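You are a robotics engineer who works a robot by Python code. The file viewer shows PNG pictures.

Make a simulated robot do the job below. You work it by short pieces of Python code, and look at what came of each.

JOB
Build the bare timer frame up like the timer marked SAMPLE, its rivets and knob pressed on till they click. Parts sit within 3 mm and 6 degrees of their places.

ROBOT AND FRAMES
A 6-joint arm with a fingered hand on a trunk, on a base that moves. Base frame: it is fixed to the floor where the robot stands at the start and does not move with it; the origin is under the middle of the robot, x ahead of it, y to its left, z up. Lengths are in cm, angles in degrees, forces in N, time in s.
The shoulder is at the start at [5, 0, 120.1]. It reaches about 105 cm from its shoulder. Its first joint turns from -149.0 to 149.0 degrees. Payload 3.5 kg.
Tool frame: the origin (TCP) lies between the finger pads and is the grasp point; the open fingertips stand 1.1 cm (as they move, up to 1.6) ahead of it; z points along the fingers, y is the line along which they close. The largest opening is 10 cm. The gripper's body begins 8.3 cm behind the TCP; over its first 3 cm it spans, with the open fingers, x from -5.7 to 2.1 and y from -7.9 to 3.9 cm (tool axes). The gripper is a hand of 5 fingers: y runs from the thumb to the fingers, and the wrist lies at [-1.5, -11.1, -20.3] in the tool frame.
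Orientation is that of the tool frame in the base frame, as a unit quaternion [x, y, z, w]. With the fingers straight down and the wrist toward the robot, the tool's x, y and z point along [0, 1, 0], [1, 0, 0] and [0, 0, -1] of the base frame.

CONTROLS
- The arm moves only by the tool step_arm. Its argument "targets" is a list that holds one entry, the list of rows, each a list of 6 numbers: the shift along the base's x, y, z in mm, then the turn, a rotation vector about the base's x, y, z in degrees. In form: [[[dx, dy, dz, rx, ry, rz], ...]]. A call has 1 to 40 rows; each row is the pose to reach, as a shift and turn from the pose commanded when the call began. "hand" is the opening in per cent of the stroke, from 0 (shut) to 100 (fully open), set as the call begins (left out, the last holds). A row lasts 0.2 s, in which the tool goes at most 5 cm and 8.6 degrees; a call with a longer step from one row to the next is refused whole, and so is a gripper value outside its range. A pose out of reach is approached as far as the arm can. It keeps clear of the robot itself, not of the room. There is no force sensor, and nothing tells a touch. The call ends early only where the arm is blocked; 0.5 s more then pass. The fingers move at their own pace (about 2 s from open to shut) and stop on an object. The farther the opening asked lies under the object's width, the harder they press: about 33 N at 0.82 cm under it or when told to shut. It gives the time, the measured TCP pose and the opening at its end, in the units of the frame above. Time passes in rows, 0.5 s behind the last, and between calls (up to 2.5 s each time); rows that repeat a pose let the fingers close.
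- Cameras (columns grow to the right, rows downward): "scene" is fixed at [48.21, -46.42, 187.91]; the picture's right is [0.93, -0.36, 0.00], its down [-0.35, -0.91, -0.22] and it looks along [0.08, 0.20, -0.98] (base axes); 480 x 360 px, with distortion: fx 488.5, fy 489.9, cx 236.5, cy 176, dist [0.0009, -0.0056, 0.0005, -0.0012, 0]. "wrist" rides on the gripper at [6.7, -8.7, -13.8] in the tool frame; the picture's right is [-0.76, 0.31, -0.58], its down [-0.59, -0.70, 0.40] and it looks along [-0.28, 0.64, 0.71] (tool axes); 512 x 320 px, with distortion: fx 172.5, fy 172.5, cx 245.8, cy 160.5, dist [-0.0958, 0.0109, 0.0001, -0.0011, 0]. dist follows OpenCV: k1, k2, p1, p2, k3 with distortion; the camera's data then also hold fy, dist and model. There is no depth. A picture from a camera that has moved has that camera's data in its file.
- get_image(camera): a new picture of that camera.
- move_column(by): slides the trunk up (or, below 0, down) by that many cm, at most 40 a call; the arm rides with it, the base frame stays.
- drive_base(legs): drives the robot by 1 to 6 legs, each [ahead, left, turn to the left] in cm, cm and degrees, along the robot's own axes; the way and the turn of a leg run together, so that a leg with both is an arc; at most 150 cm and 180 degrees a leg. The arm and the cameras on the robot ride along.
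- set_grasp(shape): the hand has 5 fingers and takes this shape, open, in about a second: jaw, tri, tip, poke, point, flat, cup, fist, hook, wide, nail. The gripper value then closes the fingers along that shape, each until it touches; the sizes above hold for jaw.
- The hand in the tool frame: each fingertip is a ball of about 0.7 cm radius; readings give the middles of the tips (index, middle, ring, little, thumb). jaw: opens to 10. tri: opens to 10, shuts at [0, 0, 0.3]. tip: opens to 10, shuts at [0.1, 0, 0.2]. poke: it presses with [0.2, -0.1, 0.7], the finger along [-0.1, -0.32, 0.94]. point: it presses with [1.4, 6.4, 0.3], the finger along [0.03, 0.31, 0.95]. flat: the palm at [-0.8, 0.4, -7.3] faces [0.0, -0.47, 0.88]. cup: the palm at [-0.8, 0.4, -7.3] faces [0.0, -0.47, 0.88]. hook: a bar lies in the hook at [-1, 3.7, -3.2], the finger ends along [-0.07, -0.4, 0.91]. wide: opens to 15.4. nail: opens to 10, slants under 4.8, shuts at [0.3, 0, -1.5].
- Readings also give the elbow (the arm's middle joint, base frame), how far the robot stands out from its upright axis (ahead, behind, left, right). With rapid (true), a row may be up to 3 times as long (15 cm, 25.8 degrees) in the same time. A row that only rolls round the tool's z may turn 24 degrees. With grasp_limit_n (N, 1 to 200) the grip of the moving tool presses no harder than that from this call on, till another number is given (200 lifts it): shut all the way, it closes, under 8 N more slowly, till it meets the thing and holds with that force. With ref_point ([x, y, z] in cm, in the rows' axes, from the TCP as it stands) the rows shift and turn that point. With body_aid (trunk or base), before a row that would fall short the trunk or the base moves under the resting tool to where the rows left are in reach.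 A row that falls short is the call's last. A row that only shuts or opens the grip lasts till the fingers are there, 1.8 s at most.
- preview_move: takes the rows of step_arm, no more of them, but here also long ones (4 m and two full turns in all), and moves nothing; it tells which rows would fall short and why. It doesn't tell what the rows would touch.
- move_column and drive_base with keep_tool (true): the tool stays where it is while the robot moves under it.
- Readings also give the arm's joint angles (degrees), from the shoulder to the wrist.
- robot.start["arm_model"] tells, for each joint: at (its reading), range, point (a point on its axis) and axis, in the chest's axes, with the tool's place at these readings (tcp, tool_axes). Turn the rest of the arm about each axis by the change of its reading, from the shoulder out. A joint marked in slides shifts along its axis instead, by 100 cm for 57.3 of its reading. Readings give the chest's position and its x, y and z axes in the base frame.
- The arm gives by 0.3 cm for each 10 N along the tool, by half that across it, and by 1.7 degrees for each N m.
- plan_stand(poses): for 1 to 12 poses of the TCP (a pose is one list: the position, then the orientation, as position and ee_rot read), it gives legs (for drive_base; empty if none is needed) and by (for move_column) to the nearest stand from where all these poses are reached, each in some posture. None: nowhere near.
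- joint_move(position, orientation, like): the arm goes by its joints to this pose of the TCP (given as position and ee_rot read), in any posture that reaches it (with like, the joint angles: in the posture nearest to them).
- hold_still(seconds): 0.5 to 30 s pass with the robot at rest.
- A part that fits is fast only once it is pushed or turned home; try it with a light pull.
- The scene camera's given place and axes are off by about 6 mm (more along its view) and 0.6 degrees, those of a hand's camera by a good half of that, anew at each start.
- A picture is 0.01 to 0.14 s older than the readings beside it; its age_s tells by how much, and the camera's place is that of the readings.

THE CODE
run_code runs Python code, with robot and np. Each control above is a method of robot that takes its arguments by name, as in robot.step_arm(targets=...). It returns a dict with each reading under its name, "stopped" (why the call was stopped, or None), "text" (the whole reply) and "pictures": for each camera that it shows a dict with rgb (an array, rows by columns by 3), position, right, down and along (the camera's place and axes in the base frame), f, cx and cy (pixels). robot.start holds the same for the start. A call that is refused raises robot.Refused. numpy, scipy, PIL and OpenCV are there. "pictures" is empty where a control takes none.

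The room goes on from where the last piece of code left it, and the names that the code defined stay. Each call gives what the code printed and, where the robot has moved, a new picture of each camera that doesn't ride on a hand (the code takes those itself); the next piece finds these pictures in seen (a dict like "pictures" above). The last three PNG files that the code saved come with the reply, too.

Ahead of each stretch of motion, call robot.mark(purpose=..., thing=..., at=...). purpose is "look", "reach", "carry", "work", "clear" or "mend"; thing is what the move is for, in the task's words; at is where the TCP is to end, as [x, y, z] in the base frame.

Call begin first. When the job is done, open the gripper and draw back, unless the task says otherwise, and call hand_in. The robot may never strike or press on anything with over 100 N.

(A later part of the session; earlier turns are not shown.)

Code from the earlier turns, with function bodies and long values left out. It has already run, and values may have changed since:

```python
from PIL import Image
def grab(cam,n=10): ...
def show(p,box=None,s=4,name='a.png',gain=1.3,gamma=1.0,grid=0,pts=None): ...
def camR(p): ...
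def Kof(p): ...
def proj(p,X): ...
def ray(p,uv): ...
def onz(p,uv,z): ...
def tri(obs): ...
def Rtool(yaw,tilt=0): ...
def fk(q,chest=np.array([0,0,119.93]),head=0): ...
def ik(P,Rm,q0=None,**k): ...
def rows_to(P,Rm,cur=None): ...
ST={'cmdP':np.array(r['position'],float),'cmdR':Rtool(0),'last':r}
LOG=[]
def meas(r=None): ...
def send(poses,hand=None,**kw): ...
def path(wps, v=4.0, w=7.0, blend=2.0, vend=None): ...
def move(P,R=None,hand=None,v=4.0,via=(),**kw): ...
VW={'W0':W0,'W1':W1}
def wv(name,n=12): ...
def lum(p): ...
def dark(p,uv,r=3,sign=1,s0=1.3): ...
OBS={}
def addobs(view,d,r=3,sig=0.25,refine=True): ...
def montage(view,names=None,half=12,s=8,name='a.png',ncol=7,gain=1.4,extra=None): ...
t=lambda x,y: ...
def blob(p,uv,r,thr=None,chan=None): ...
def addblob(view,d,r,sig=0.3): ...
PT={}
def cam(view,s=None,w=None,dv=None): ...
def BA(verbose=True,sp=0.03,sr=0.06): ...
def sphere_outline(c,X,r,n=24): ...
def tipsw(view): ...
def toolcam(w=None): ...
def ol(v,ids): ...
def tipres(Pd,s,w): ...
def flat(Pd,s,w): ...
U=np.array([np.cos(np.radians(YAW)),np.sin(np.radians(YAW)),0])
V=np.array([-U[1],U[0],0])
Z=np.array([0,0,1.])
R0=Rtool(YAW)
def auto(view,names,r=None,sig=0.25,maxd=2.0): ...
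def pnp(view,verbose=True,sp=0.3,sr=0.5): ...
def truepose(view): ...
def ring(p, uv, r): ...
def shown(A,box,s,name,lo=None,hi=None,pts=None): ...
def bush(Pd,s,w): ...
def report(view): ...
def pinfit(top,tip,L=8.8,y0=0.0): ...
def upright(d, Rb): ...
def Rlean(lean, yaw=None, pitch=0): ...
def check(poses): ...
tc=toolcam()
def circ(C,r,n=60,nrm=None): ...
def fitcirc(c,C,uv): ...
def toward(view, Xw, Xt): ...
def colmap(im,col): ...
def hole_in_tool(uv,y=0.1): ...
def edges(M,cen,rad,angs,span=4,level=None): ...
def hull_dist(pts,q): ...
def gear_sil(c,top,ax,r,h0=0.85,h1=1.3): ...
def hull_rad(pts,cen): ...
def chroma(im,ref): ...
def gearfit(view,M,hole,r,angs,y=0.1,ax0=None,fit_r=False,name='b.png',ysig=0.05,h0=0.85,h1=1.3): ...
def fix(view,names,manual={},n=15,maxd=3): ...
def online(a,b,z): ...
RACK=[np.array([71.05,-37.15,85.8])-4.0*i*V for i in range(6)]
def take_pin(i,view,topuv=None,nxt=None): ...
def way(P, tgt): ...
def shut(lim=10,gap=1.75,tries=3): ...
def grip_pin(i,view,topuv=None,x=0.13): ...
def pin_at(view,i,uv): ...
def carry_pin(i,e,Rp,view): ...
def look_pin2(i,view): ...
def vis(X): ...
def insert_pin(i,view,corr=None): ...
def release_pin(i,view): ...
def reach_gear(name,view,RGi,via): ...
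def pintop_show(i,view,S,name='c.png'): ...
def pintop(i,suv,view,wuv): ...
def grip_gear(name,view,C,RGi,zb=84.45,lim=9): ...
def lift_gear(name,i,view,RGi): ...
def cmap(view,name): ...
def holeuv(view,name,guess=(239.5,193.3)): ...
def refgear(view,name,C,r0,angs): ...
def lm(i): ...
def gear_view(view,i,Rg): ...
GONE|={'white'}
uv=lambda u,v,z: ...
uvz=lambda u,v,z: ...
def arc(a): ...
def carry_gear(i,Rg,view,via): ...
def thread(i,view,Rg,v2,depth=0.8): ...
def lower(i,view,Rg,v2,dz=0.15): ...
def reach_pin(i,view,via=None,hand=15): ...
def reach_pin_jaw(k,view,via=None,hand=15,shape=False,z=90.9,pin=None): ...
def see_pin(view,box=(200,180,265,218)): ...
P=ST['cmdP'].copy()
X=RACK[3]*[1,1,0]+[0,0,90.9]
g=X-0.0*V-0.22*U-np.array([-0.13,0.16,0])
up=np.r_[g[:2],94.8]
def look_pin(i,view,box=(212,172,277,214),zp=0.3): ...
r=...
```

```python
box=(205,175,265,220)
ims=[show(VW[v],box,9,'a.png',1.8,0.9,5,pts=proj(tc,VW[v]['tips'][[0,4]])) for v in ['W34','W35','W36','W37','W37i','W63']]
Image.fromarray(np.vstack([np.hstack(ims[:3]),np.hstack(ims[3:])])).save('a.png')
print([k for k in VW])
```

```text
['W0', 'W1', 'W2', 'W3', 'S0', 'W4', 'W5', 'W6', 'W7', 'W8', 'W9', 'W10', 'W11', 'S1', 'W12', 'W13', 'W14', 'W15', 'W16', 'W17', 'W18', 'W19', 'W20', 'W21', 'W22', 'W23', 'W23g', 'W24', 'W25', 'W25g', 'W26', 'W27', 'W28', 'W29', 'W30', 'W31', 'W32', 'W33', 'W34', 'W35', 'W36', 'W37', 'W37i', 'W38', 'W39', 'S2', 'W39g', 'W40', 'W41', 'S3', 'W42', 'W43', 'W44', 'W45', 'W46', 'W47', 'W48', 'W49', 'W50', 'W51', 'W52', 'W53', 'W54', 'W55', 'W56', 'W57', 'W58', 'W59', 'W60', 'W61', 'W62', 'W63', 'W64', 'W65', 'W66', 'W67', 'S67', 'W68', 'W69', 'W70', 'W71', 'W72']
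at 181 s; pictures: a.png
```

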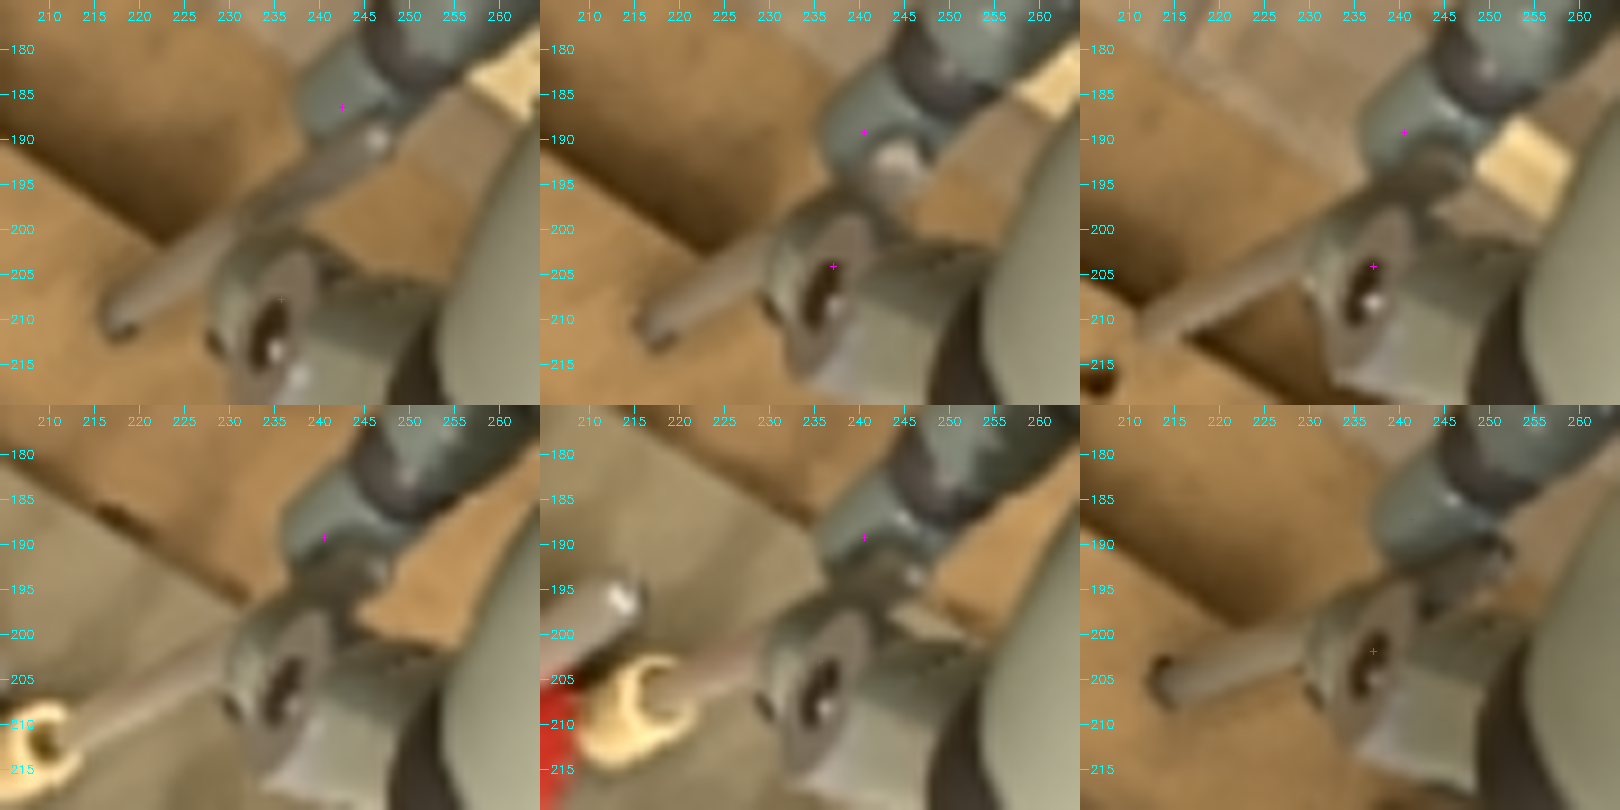

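```python
for v in ['W34','W35']:
    try: report(v)
    except Exception as ex: print(ex)
    print([k for k in OBS if k[0]==v])
pin_at('W35',1,(244.5,193.3))
pinfit((244.5,193.3),(212.3,211.2),8.75,-0.09)
box=(205,175,265,220)
vs=['W2','W3','W4','W5','W27','W28']
ims=[show(VW[v],box,9,'a.png',1.8,0.9,5) for v in vs]
Image.fromarray(np.vstack([np.hstack(ims[:3]),np.hstack(ims[3:])])).save('a.png')
for v in ['W2','W3','W4','W5','W6']: print(v,VW[v]['tcp'][0])
```

```text
W34 true [ 70.02 -40.69  91.2 ] true-cmd [-0.06  0.14  0.02] rot [0.01 0.03 0.26] read-cmd [0.02 0.03 0.13]
[('W34', 'green'), ('W34', 'gray'), ('W34', 'black'), ('W34', 'orange')]
W35 true [ 70.08 -40.71  91.19] true-cmd [-0.17  0.2   0.01] rot [0.09 0.06 0.2 ] read-cmd [-0.13  0.18 -0.02]
[]
W35 lean [0.04 0.58] top [ 0.27 -0.24 -1.08] at pinch [ 0.14 -0.24  0.28]
pin x0,slide 0.09 1.15 tilt [-4.59  1.73] tip [-0.52  0.14  7.82]
W2 [ 52.08 -38.03 101.1 ]
W3 [ 69.91 -37.61  96.57]
W4 [ 71.12 -37.13  91.41]
W5 [ 70.95 -37.73  91.42]
W6 [64.73 -5.56 96.86]
at 181 s; pictures: a.png
```

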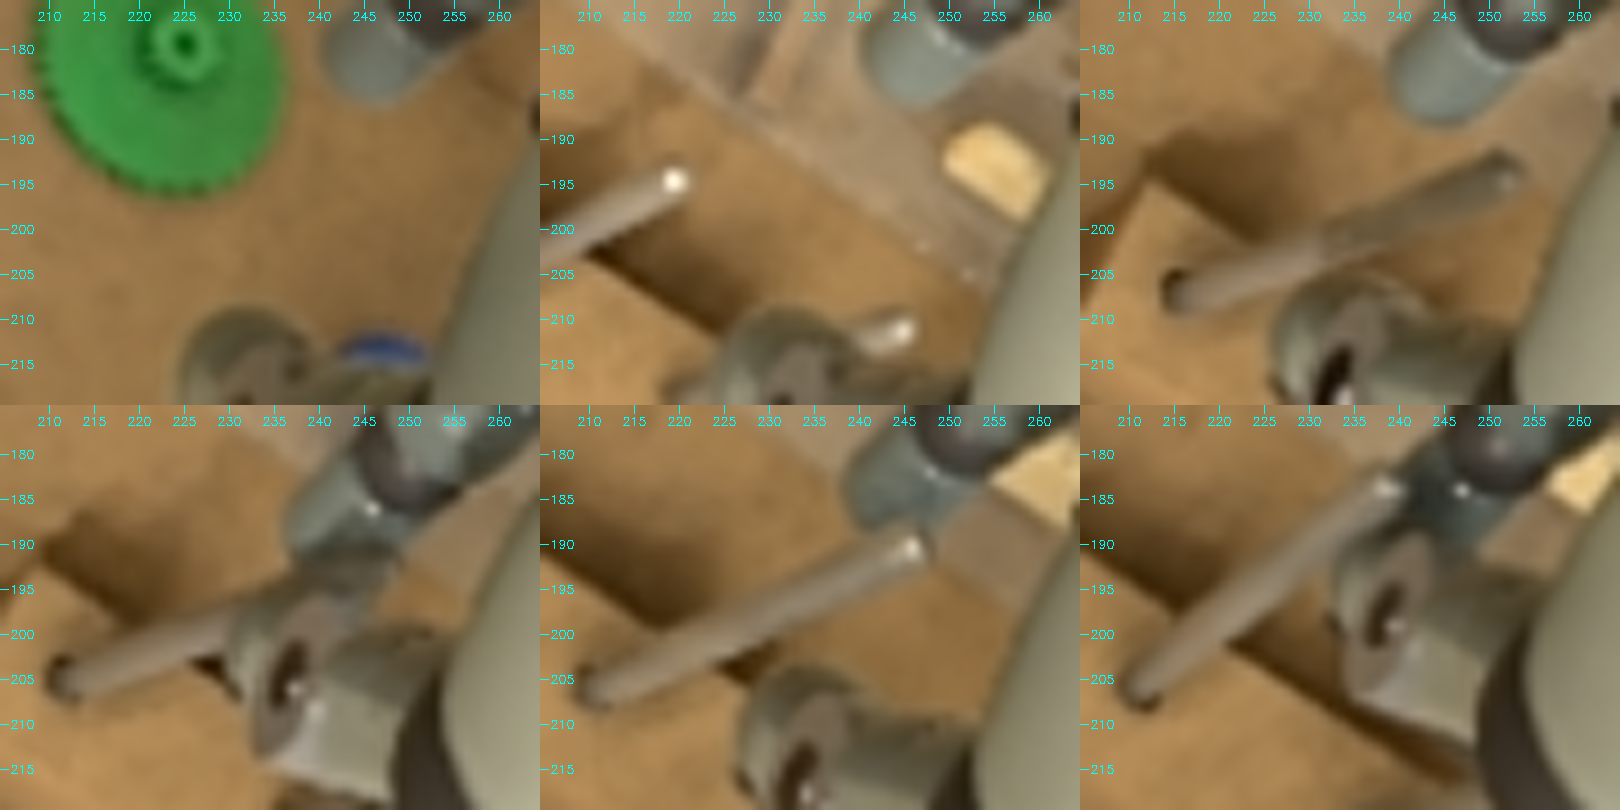

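```python
g=toward('W72',RACK[3]*[1,1,0]+[0,0,91.0],np.array([0.19,-0.2,0.28]))
robot.mark(purpose='reach',thing='axle pin 3',at=list(g))
move(g,R0,v=0.5)
ST['last']=robot.set_grasp(shape='tip')
r=send([(g,R0)]*2,hand=13);print(r['fingertips'])
look_pin(3,'W73')
```

```text
t 182.1 pos [ 67.33 -48.81  91.26] err [ 0.01  0.14 -0.01] rot [ 0.23 -0.12  0.22] w 1.12 stopped None
t 186.0 pos [ 67.32 -48.81  91.26] err [ 0.    0.14 -0.01] rot [ 0.23 -0.12  0.22] w 1.85 stopped None
[[0.11, 1.35, 0.35], [-0.95, -1.17, -3.25], [-2.31, -1.75, -4.06], [-3.32, -1.66, -4.87], [0.0, -1.53, 0.36]]
W73 dv [ 0.1  -0.06  0.07  0.01 -0.03 -0.05] sd [0.03 0.03 0.06 0.1  0.1  0.08] rms 0.09
{'green': (-0.0, 0.0), 'orange': (0.2, -0.1)}
W73 true [ 67.17 -48.75  91.25] true-cmd [-0.15  0.2  -0.02] rot [ 0.21 -0.09  0.31] read-cmd [ 0.    0.14 -0.01]
upright pin in tool [ 0.23 -0.21  0.3 ]
at 186 s; pictures: scene, b.png
```

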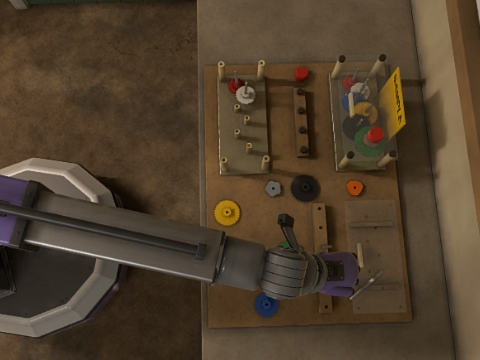

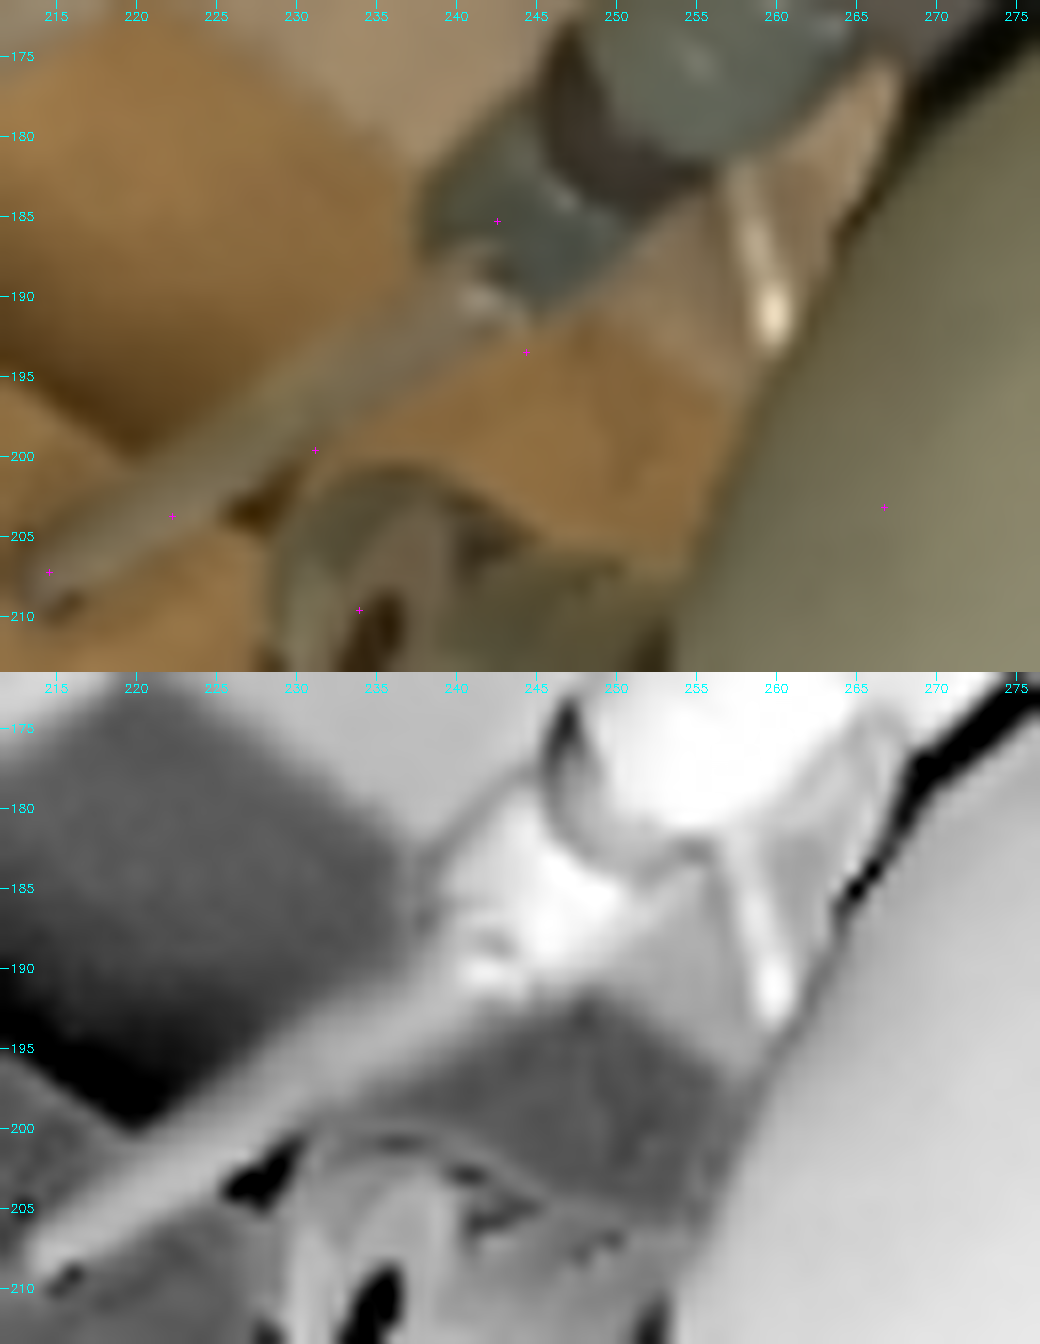

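```python
top=pin_at('W73',3,(241.0,190.0))
def trim(i,view,top,v2,tx=0.16,ty=-0.18):
    P,R=truepose(view);q=online(R.T@(top-P),R.T@(RACK[i]-P),0.28)
    send([(ST['cmdP']+(q[0]-tx)*V+(q[1]-ty)*U,R0)])
    look_pin(i,v2);P,R=truepose(v2);print('pred',online(R.T@(top-P),R.T@(RACK[i]-P),0.28),proj(cam(v2),top))
trim(3,'W73',top,'W74')
```

```text
W73 lean [0.09 0.47] top [ 0.71 -0.12 -1.02] at pinch [ 0.61 -0.14  0.28]
t 186.5 pos [ 67.38 -48.4   91.22] err [-0.13  0.15 -0.05] rot [ 0.23 -0.12  0.12] w 2.17 stopped None
W74 dv [ 0.17  0.11  0.03  0.02 -0.03  0.01] sd [0.03 0.02 0.05 0.1  0.1  0.08] rms 0.12
{'green': (-0.0, -0.2), 'black': (-0.1, 0.1), 'orange': (0.1, -0.1)}
W74 true [ 67.37 -48.39  91.23] true-cmd [-0.13  0.16 -0.05] rot [ 0.17 -0.02  0.27] read-cmd [-0.13  0.15 -0.05]
upright pin in tool [-0.18 -0.29  0.3 ]
pred [ 0.2  -0.21  0.28] [[244.2  192.85]]
at 189 s; pictures: scene, b.png
```

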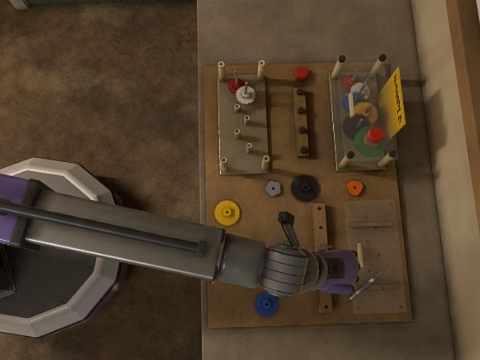

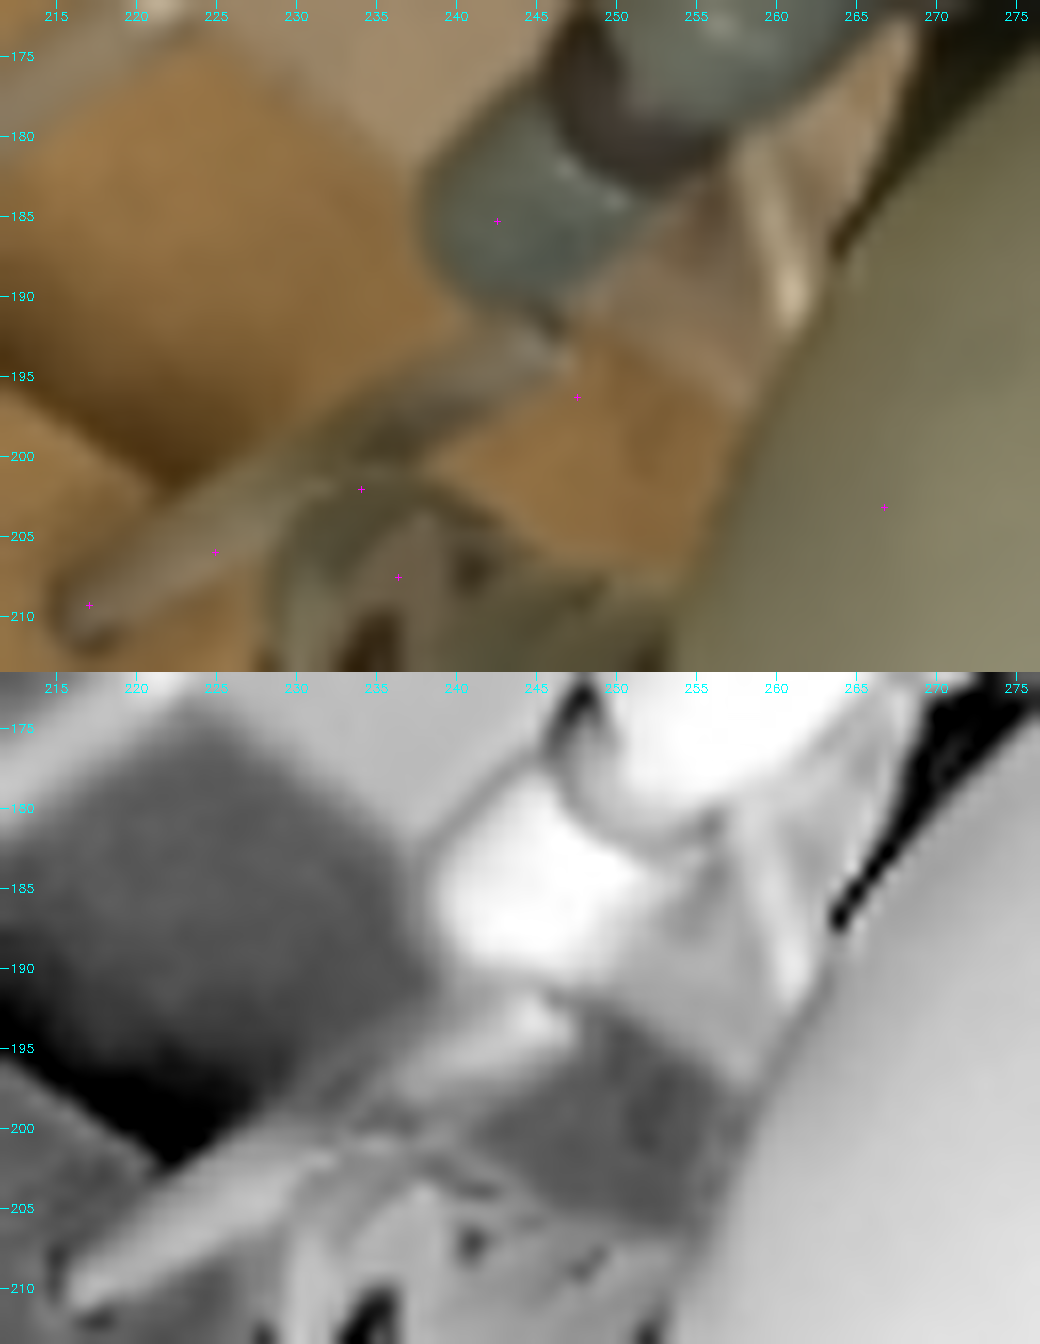

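```python
P=ST['cmdP']
r=send([(P,R0)]*3,hand=0,grasp_limit_n=8);print(r['fingertips'])
look_pin(3,'W75')
```

```text
t 192.8 pos [ 67.33 -48.39  91.2 ] err [-0.18  0.16 -0.07] rot [ 0.23 -0.12  0.22] w 0.44 stopped None
[[0.01, 1.26, 0.33], [-0.92, -1.1, -3.28], [-2.32, -1.72, -4.24], [-3.35, -1.56, -5.0], [0.09, -0.61, 0.29]]
W75 dv [ 0.09 -0.01  0.07  0.01 -0.02  0.02] sd [0.03 0.02 0.05 0.1  0.1  0.08] rms 0.1
{'green': (0.1, -0.1), 'black': (-0.1, 0.1), 'orange': (0.1, -0.1)}
W75 true [ 67.35 -48.39  91.19] true-cmd [-0.16  0.16 -0.08] rot [ 0.23 -0.07  0.26] read-cmd [-0.18  0.16 -0.07]
upright pin in tool [-0.17 -0.26  0.3 ]
at 193 s; pictures: scene, b.png
```

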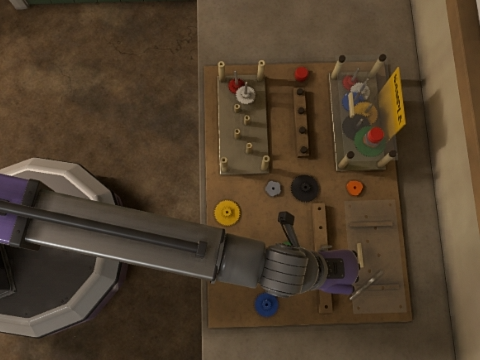

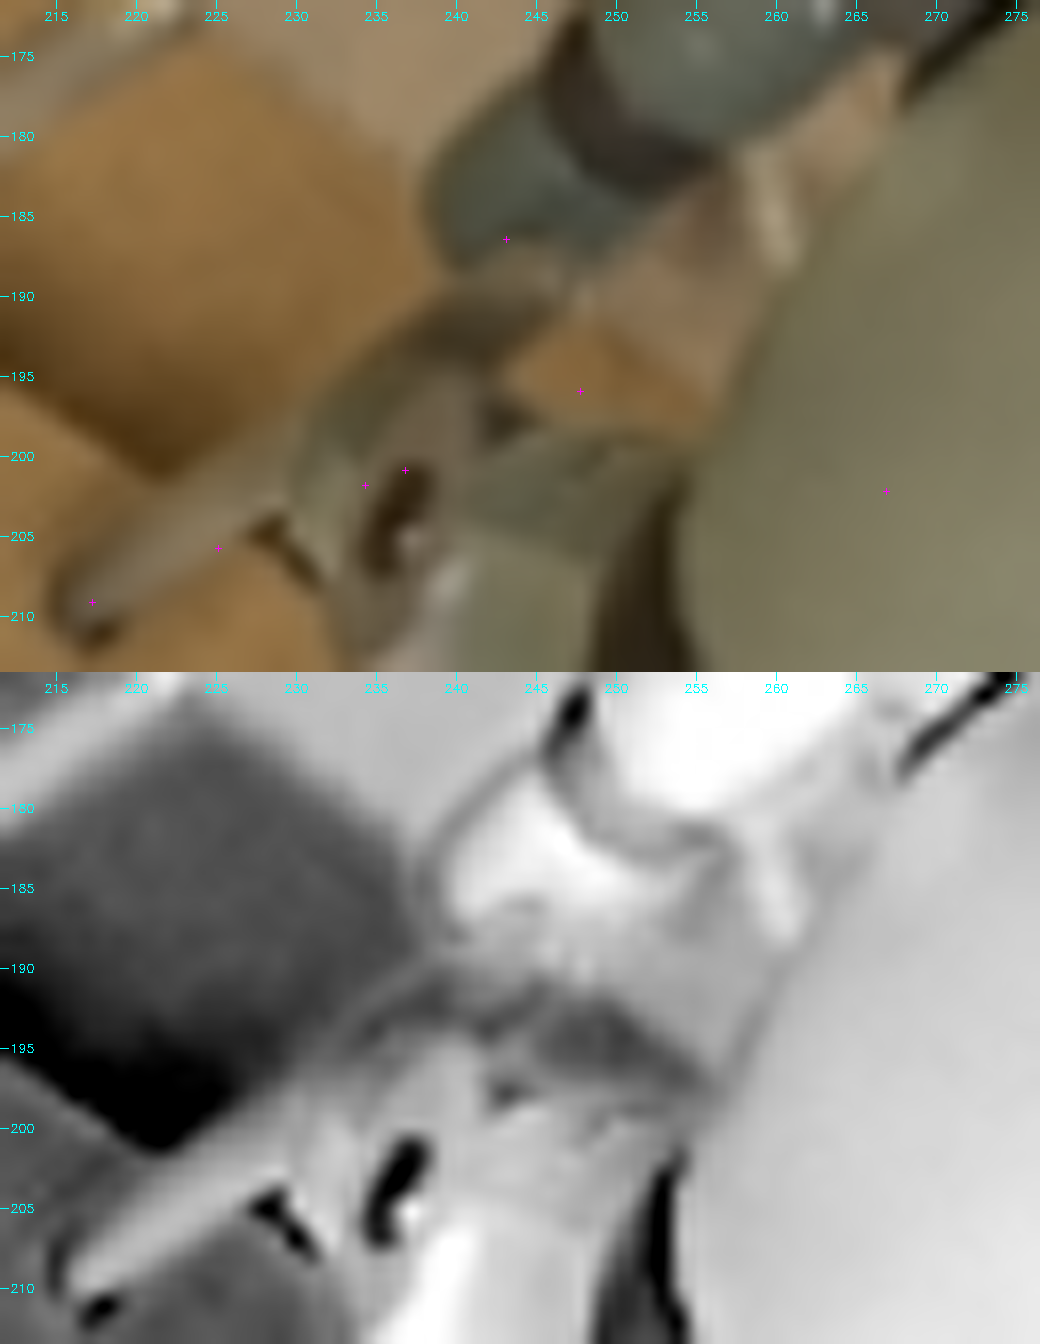

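```python
top=pin_at('W75',3,(245.5,189.3))
P=ST['cmdP']-0.25*U+0.05*V
r=send([(P,R0)]*2);print(r['fingertips'])
look_pin(3,'W76')
```

```text
W75 lean [0.46 0.49] top [ 0.32  0.2  -1.08] at pinch [0.21 0.1  0.28]
t 193.7 pos [ 67.17 -48.39  91.14] err [-0.12  0.03 -0.13] rot [ 0.23 -0.12  0.12] w 0.15 stopped None
[[0.09, 1.21, 0.33], [-0.91, -1.12, -3.61], [-2.3, -1.97, -5.23], [-3.08, -1.73, -6.1], [0.07, -0.4, 0.27]]
W76 dv [ 0.01  0.06 -0.05 -0.    0.03 -0.  ] sd [0.03 0.02 0.05 0.1  0.1  0.07] rms 0.15
{'green': (0.0, -0.1), 'black': (-0.1, -0.2), 'orange': (-0.0, 0.3)}
W76 true [ 67.19 -48.28  91.26] true-cmd [-0.1   0.14 -0.01] rot [0.24 0.01 0.15] read-cmd [-0.12  0.03 -0.13]
upright pin in tool [-0.22 -0.08  0.3 ]
at 194 s; pictures: scene, b.png
```

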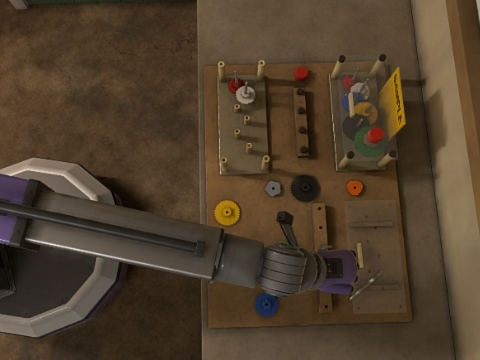

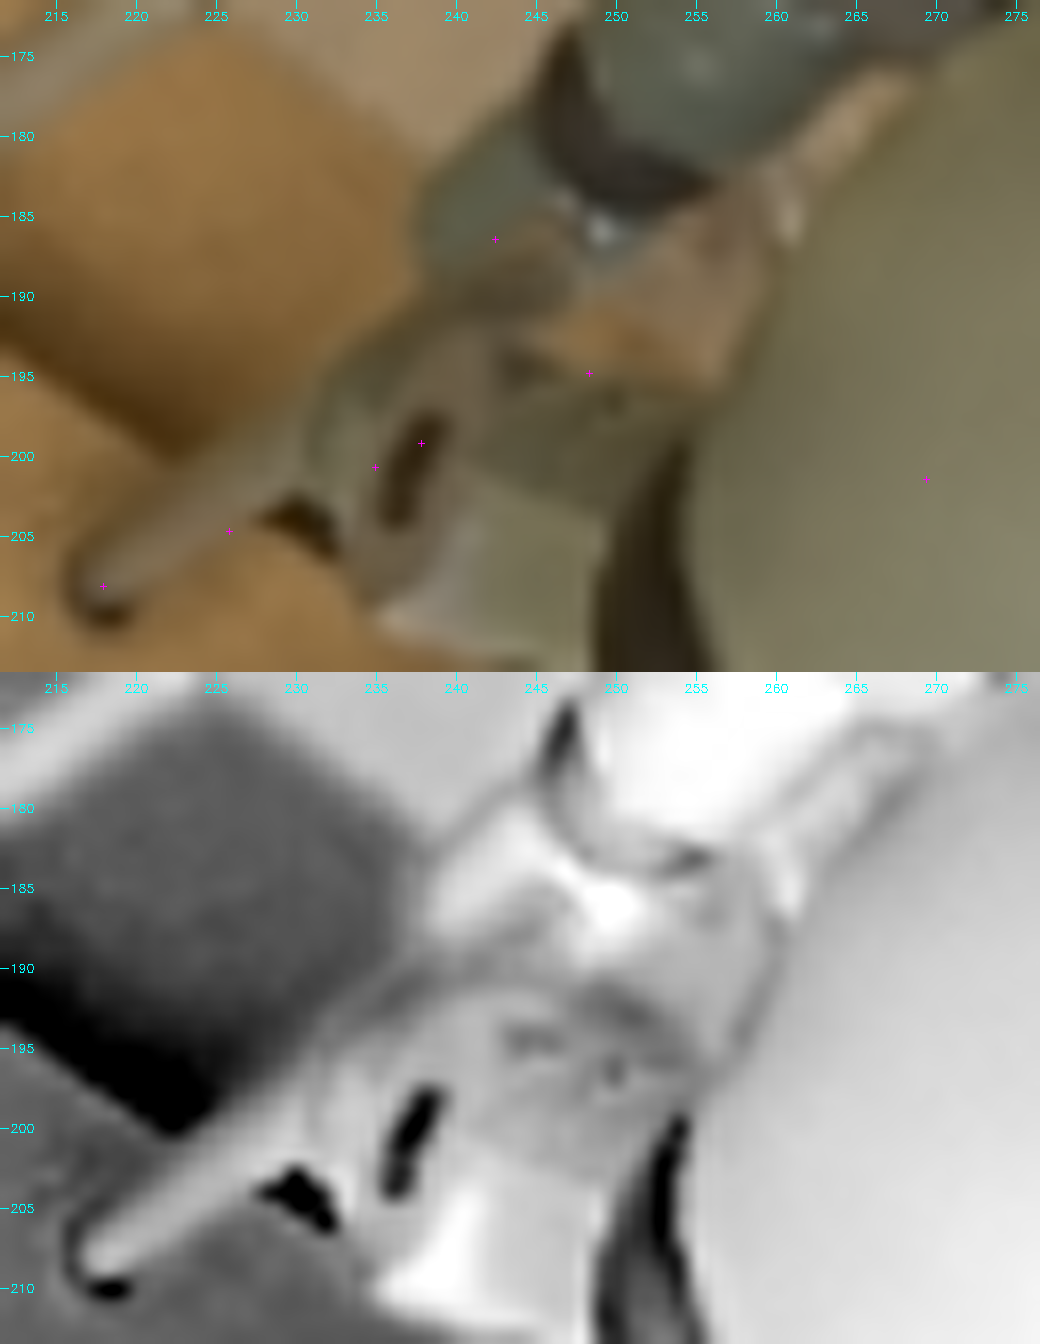

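```python
top=pin_at('W76',3,(245.0,187.5))
b=PT['b3'];robot.mark(purpose='carry',thing='axle pin 3',at=[b[0],b[1],92.0])
P=ST['cmdP']
r=send([(P+h*Z,R0) for h in (0.3,0.8,1.2,1.3)]);print(r['fingertips'])
look_pin(3,'W77')
```

```text
W76 lean [0.46 0.62] top [ 0.41  0.38 -1.01] at pinch [0.28 0.29 0.28]
t 195.1 pos [ 67.27 -48.42  92.52] err [-0.02 -0.   -0.05] rot [ 0.23 -0.12  0.12] w 0.0 stopped None
[[0.18, 0.79, 0.11], [-0.95, -1.06, -4.07], [-2.28, -1.99, -5.53], [-3.2, -1.74, -6.19], [0.01, 0.0, 0.22]]
W77 dv [ 0.04  0.07 -0.04  0.    0.02  0.01] sd [0.03 0.03 0.05 0.1  0.1  0.08] rms 0.11
{'green': (0.0, -0.1), 'black': (-0.1, -0.1), 'orange': (-0.0, 0.2)}
W77 true [ 67.16 -48.25  92.58] true-cmd [-0.13  0.17  0.01] rot [0.19 0.   0.18] read-cmd [-0.02 -0.   -0.05]
upright pin in tool [-0.24 -0.03  0.3 ]
at 195 s; pictures: scene, b.png
```

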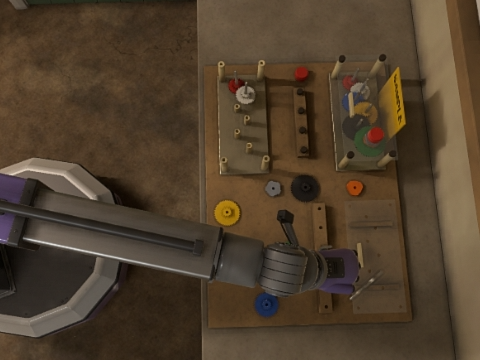

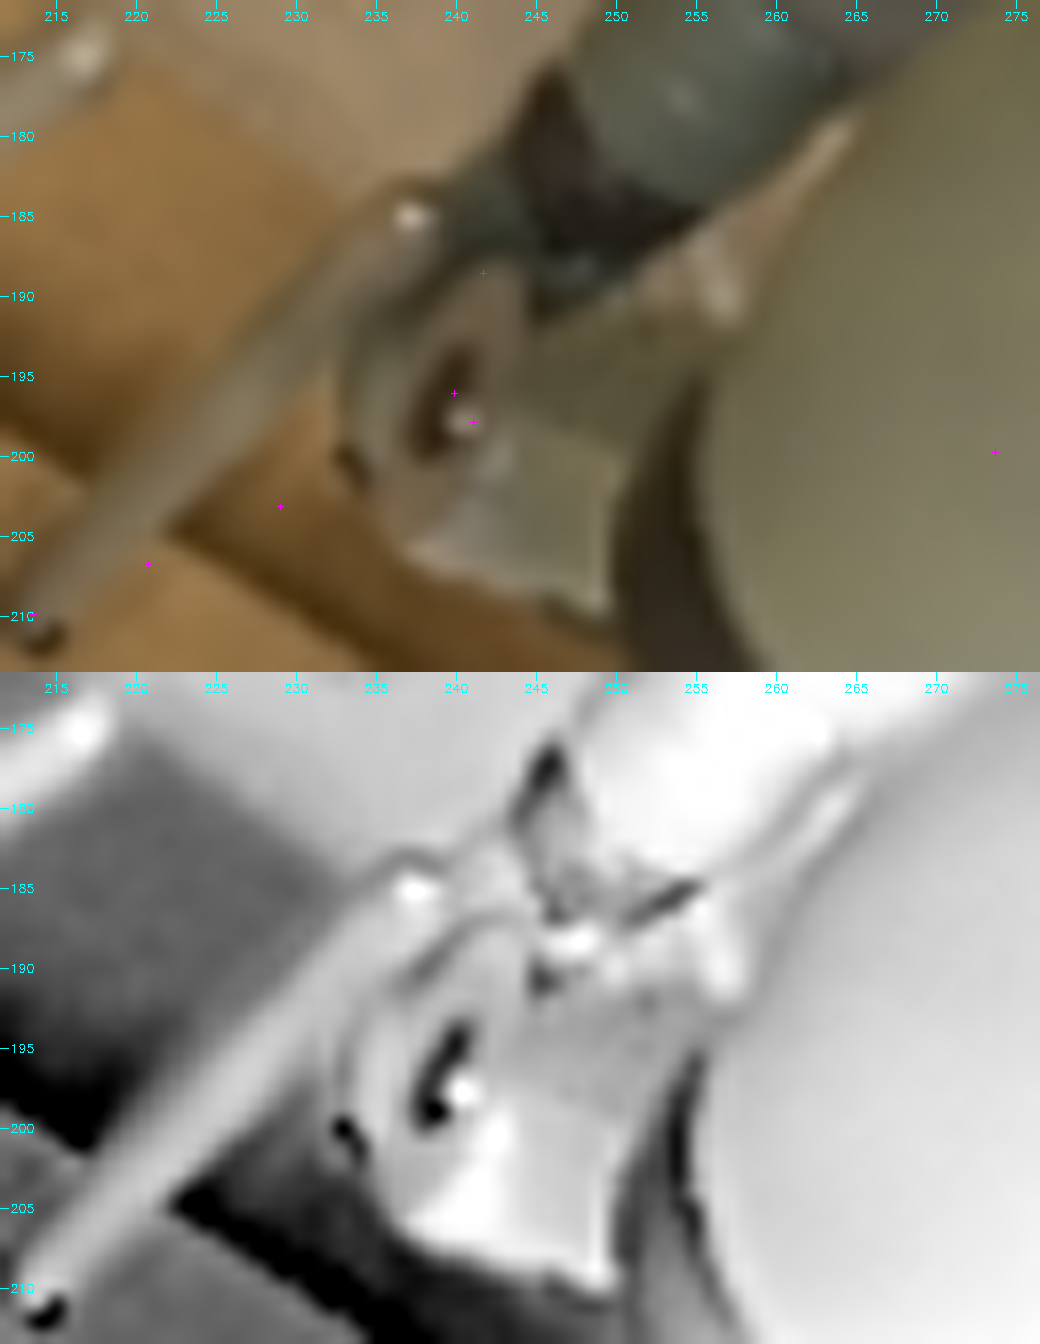

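```python
robot.mark(purpose='mend',thing='axle pin 3',at=list(ST['cmdP']-2.6*Z))
P=ST['cmdP']
robot.step_arm(targets=[[[0,0,0,0,0,0]]],hand=18,grasp_limit_n=200)
ST['last']=robot.set_grasp(shape='nail')
r=send([(P,R0)]*2,hand=15);print(r['fingertips'])
look_pin(3,'W78',box=(205,172,270,214),zp=-1.46)
```

```text
t 199.5 pos [ 67.2  -48.19  92.53] err [-0.09  0.23 -0.04] rot [ 0.23 -0.12  0.22] w 1.59 stopped None
[[0.28, 1.52, -1.48], [-0.83, -1.08, -3.17], [-2.42, -1.7, -4.1], [-3.24, -1.63, -4.81], [0.28, -1.42, -1.46]]
W78 dv [0.13 0.01 0.06 0.02 0.   0.02] sd [0.03 0.02 0.05 0.1  0.09 0.07] rms 0.14
{'green': (0.2, -0.2), 'gray': (-0.1, -0.1), 'black': (-0.1, 0.2), 'orange': (0.1, 0.0)}
W78 true [ 67.17 -48.17  92.58] true-cmd [-0.12  0.24  0.01] rot [ 0.25 -0.04  0.25] read-cmd [-0.09  0.23 -0.04]
upright pin in tool [-0.31 -0.02 -1.46]
at 200 s; pictures: scene, b.png
```

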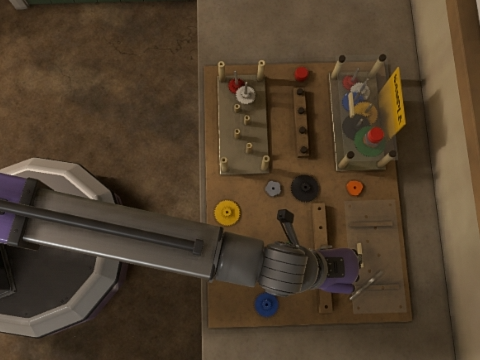

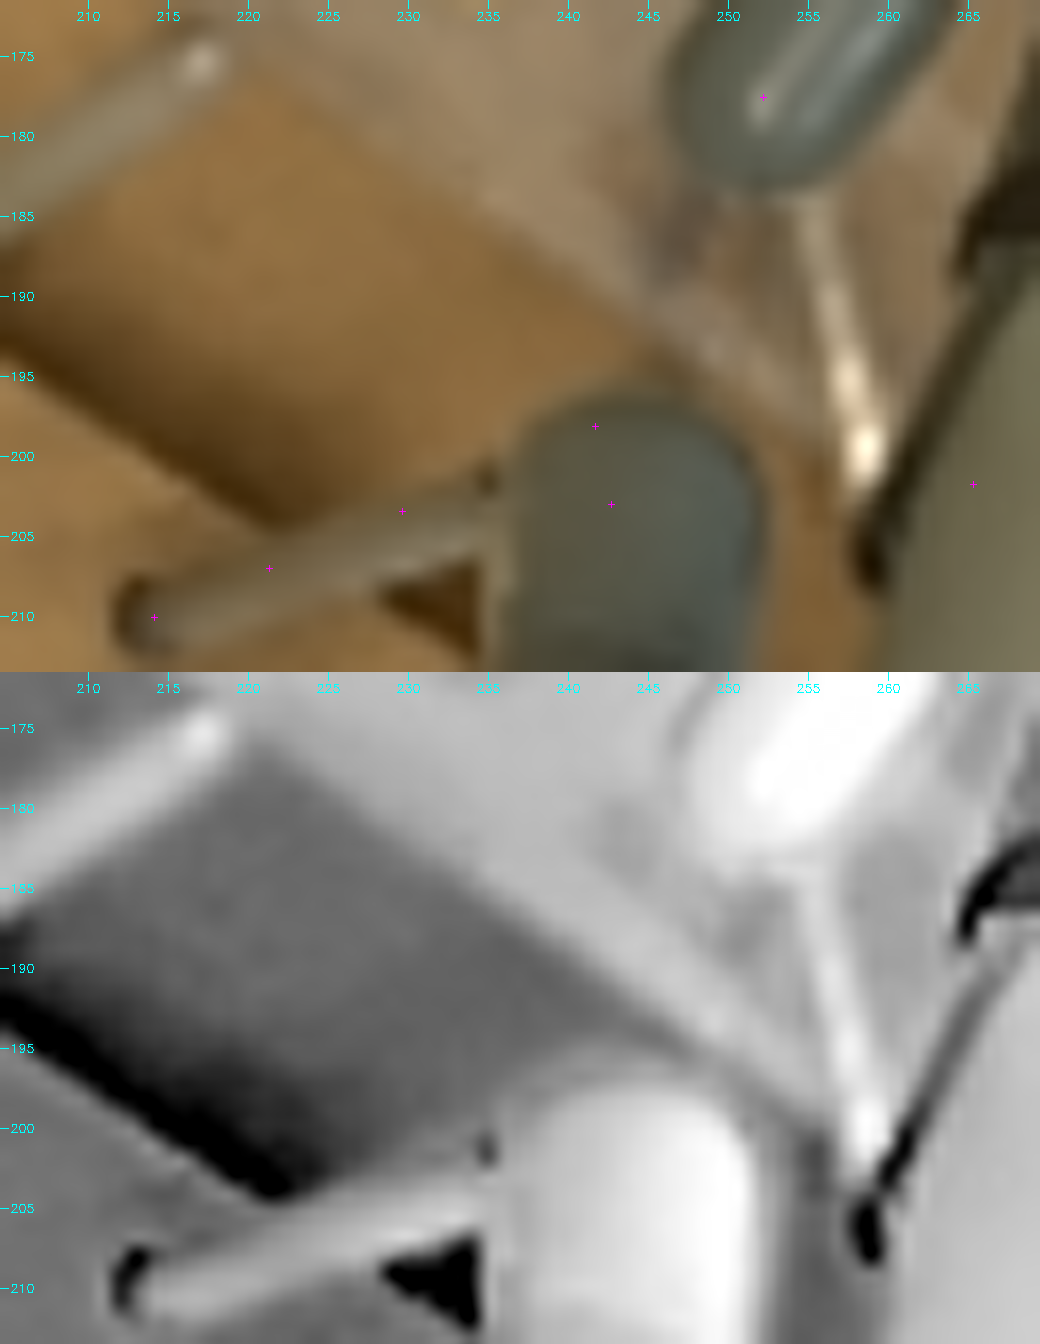

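```python
g=toward('W78',RACK[3]*[1,1,0]+[0,0,91.1]-0.25*V-0.25*U,np.array([0.35,-0.12,-1.46]))
robot.mark(purpose='reach',thing='axle pin 3',at=list(g))
P=ST['cmdP']
r=send([(np.r_[g[:2],P[2]-0.3],R0),(g+1.5*Z,R0),(g+0.5*Z,R0),(g,R0)]);print(r['fingertips'])
look_pin(3,'W79',box=(212,172,277,214),zp=-1.46)
```

```text
t 200.7 pos [ 66.76 -49.09  89.53] err [-0.08  0.13 -0.1 ] rot [ 0.23 -0.12  0.22] w 1.59 stopped None
[[0.28, 1.52, -1.48], [-0.83, -1.08, -3.17], [-2.42, -1.7, -4.1], [-3.24, -1.63, -4.81], [0.28, -1.42, -1.46]]
W79 dv [ 0.09  0.04 -0.05 -0.03 -0.03  0.08] sd [0.03 0.02 0.05 0.1  0.1  0.08] rms 0.36
{'green': (0.0, -0.5), 'black': (-0.3, 0.6), 'orange': (0.2, -0.2)}
W79 true [ 66.81 -48.98  89.63] true-cmd [-0.03  0.24 -0.  ] rot [ 0.17 -0.01  0.28] read-cmd [-0.08  0.13 -0.1 ]
upright pin in tool [ 0.57  0.05 -1.46]
at 201 s; pictures: scene, b.png
```

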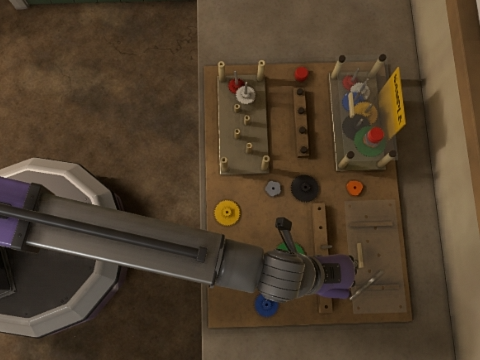

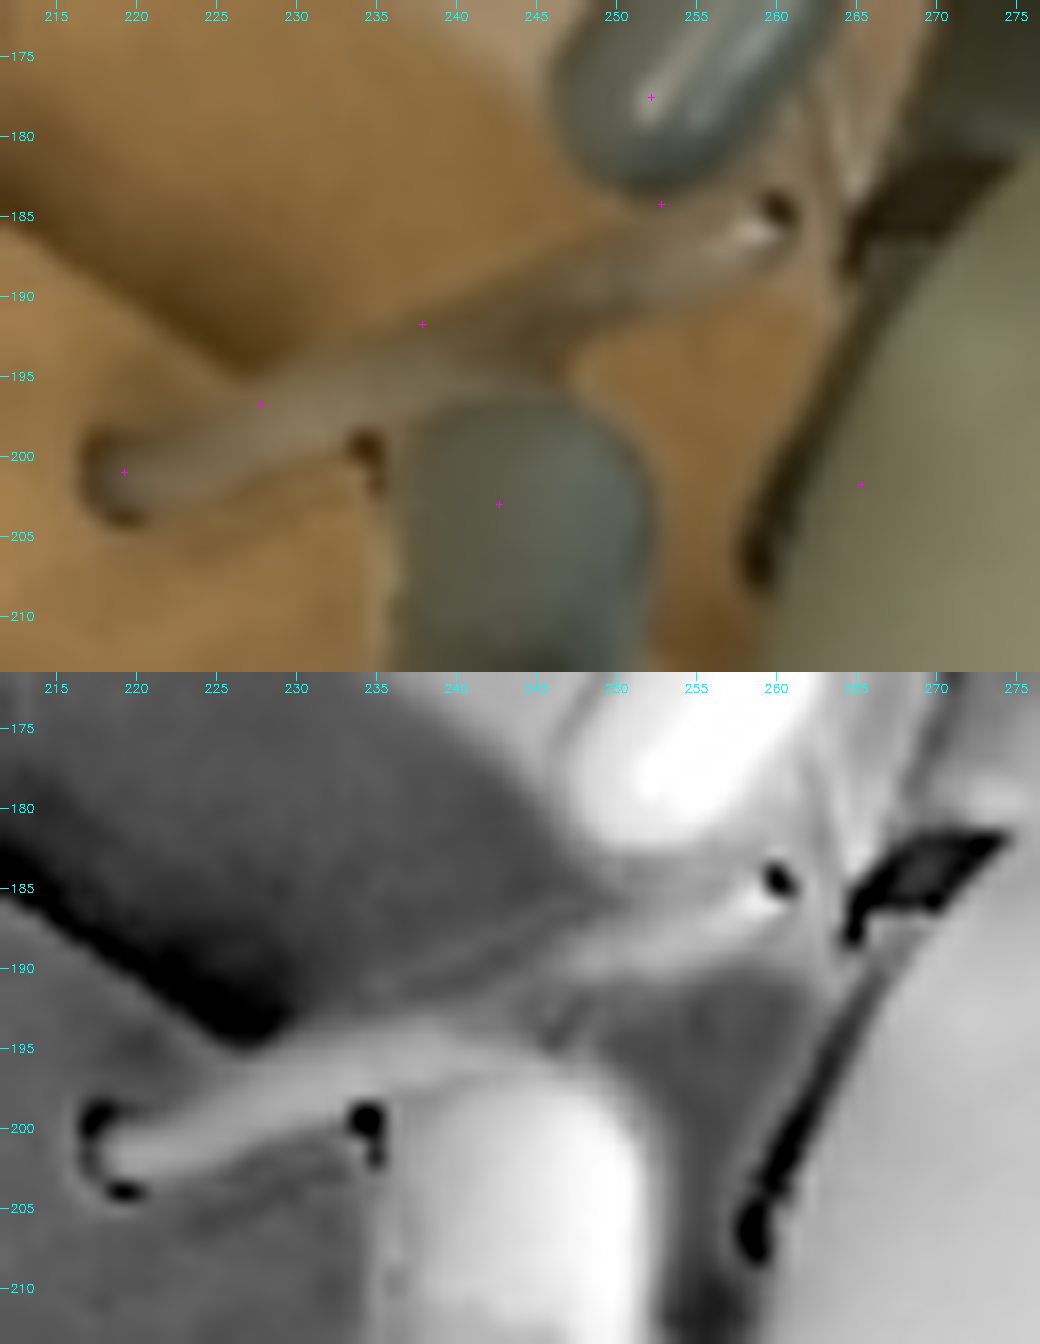

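```python
def pin_at(view,i,uv,zp=-1.46):
    P,R=truepose(view);c=cam(view);top=onz(c,[uv],92.27)[0];tt=R.T@(top-P);bb=R.T@(RACK[i]-P)
    print(view,'lean',np.round([(top-RACK[i])@U,(top-RACK[i])@V],2),'top',tt,'at pinch',online(tt,bb,zp));return top
def trim(i,view,top,v2,tx=0.36,ty=-0.12,zp=-1.46):
    P,R=truepose(view);q=online(R.T@(top-P),R.T@(RACK[i]-P),zp)
    send([(ST['cmdP']+(q[0]-tx)*V+(q[1]-ty)*U,R0)])
    look_pin(i,v2,zp=zp);P,R=truepose(v2);print('pred',online(R.T@(top-P),R.T@(RACK[i]-P),zp),proj(cam(v2),top))
pin_at('W70',4,(255.7,186.7))
top=pin_at('W79',3,(258.2,186.0))
trim(3,'W79',top,'W80')
```

```text
W70 lean [ 0.03 -0.06] top [ 0.21  0.02 -2.61] at pinch [ 0.22  0.02 -1.46]
W79 lean [ 0.19 -0.56] top [ 0.01  0.23 -2.64] at pinch [ 0.11  0.2  -1.46]
t 201.2 pos [ 66.99 -49.41  89.55] err [-0.07  0.16 -0.08] rot [ 0.23 -0.12  0.22] w 1.59 stopped None
W80 dv [ 0.08  0.13 -0.    0.01 -0.01 -0.03] sd [0.03 0.02 0.04 0.1  0.1  0.07] rms 0.06
{'green': (-0.1, -0.1), 'black': (-0.0, -0.0), 'orange': (0.1, 0.0)}
W80 true [ 67.02 -49.33  89.56] true-cmd [-0.04  0.24 -0.07] rot [ 0.22 -0.04  0.26] read-cmd [-0.07  0.16 -0.08]
upright pin in tool [ 0.83 -0.26 -1.46]
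pred [ 0.38 -0.12 -1.46] [[255.54 186.94]]
at 201 s; pictures: scene, b.png
```

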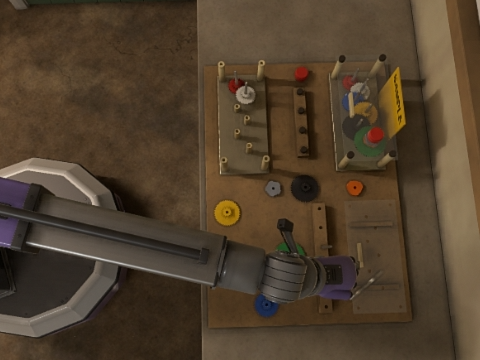

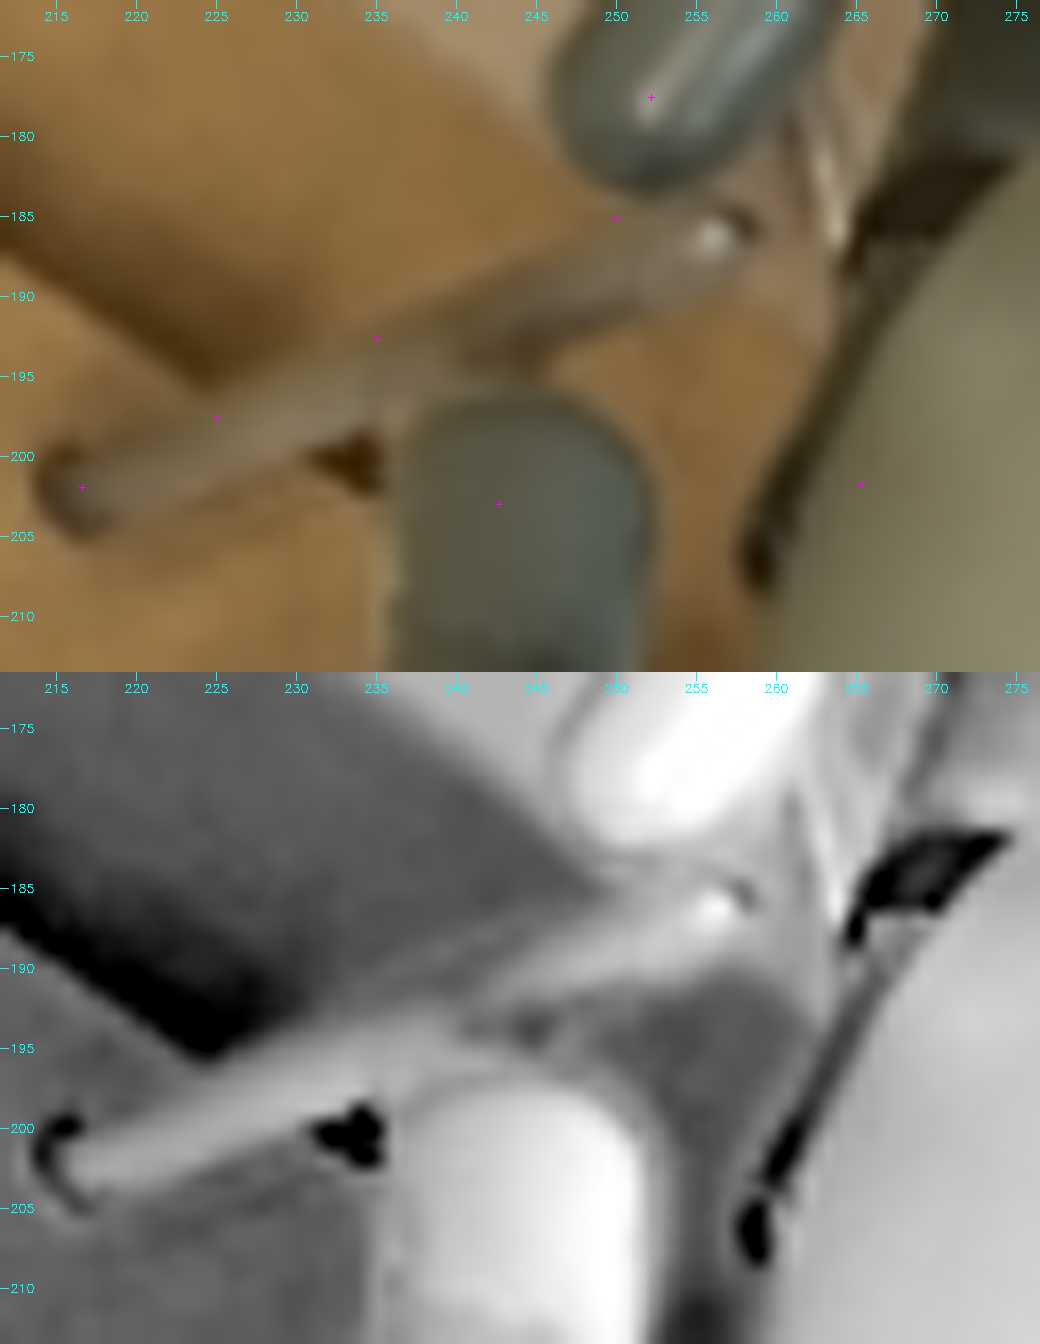

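```python
P=ST['cmdP']
r=send([(P,R0)]*3,hand=0,grasp_limit_n=5);print(r['fingertips'])
look_pin(3,'W81',zp=-1.46)
```

```text
t 203.2 pos [ 66.98 -49.39  89.58] err [-0.08  0.18 -0.05] rot [ 0.23 -0.12  0.22] w 0.13 stopped None
[[0.39, 0.71, -1.51], [-0.79, -1.63, -4.44], [-2.33, -1.86, -4.97], [-3.19, -1.83, -5.91], [0.37, -0.97, -1.59]]
W81 dv [ 0.07  0.1   0.01  0.01 -0.01  0.  ] sd [0.03 0.02 0.05 0.1  0.1  0.07] rms 0.16
{'green': (-0.0, -0.2), 'black': (-0.2, 0.1), 'orange': (0.2, -0.0)}
W81 true [ 67.   -49.33  89.6 ] true-cmd [-0.06  0.23 -0.03] rot [ 0.19 -0.08  0.29] read-cmd [-0.08  0.18 -0.05]
upright pin in tool [ 0.84 -0.25 -1.46]
at 203 s; pictures: scene, b.png
```

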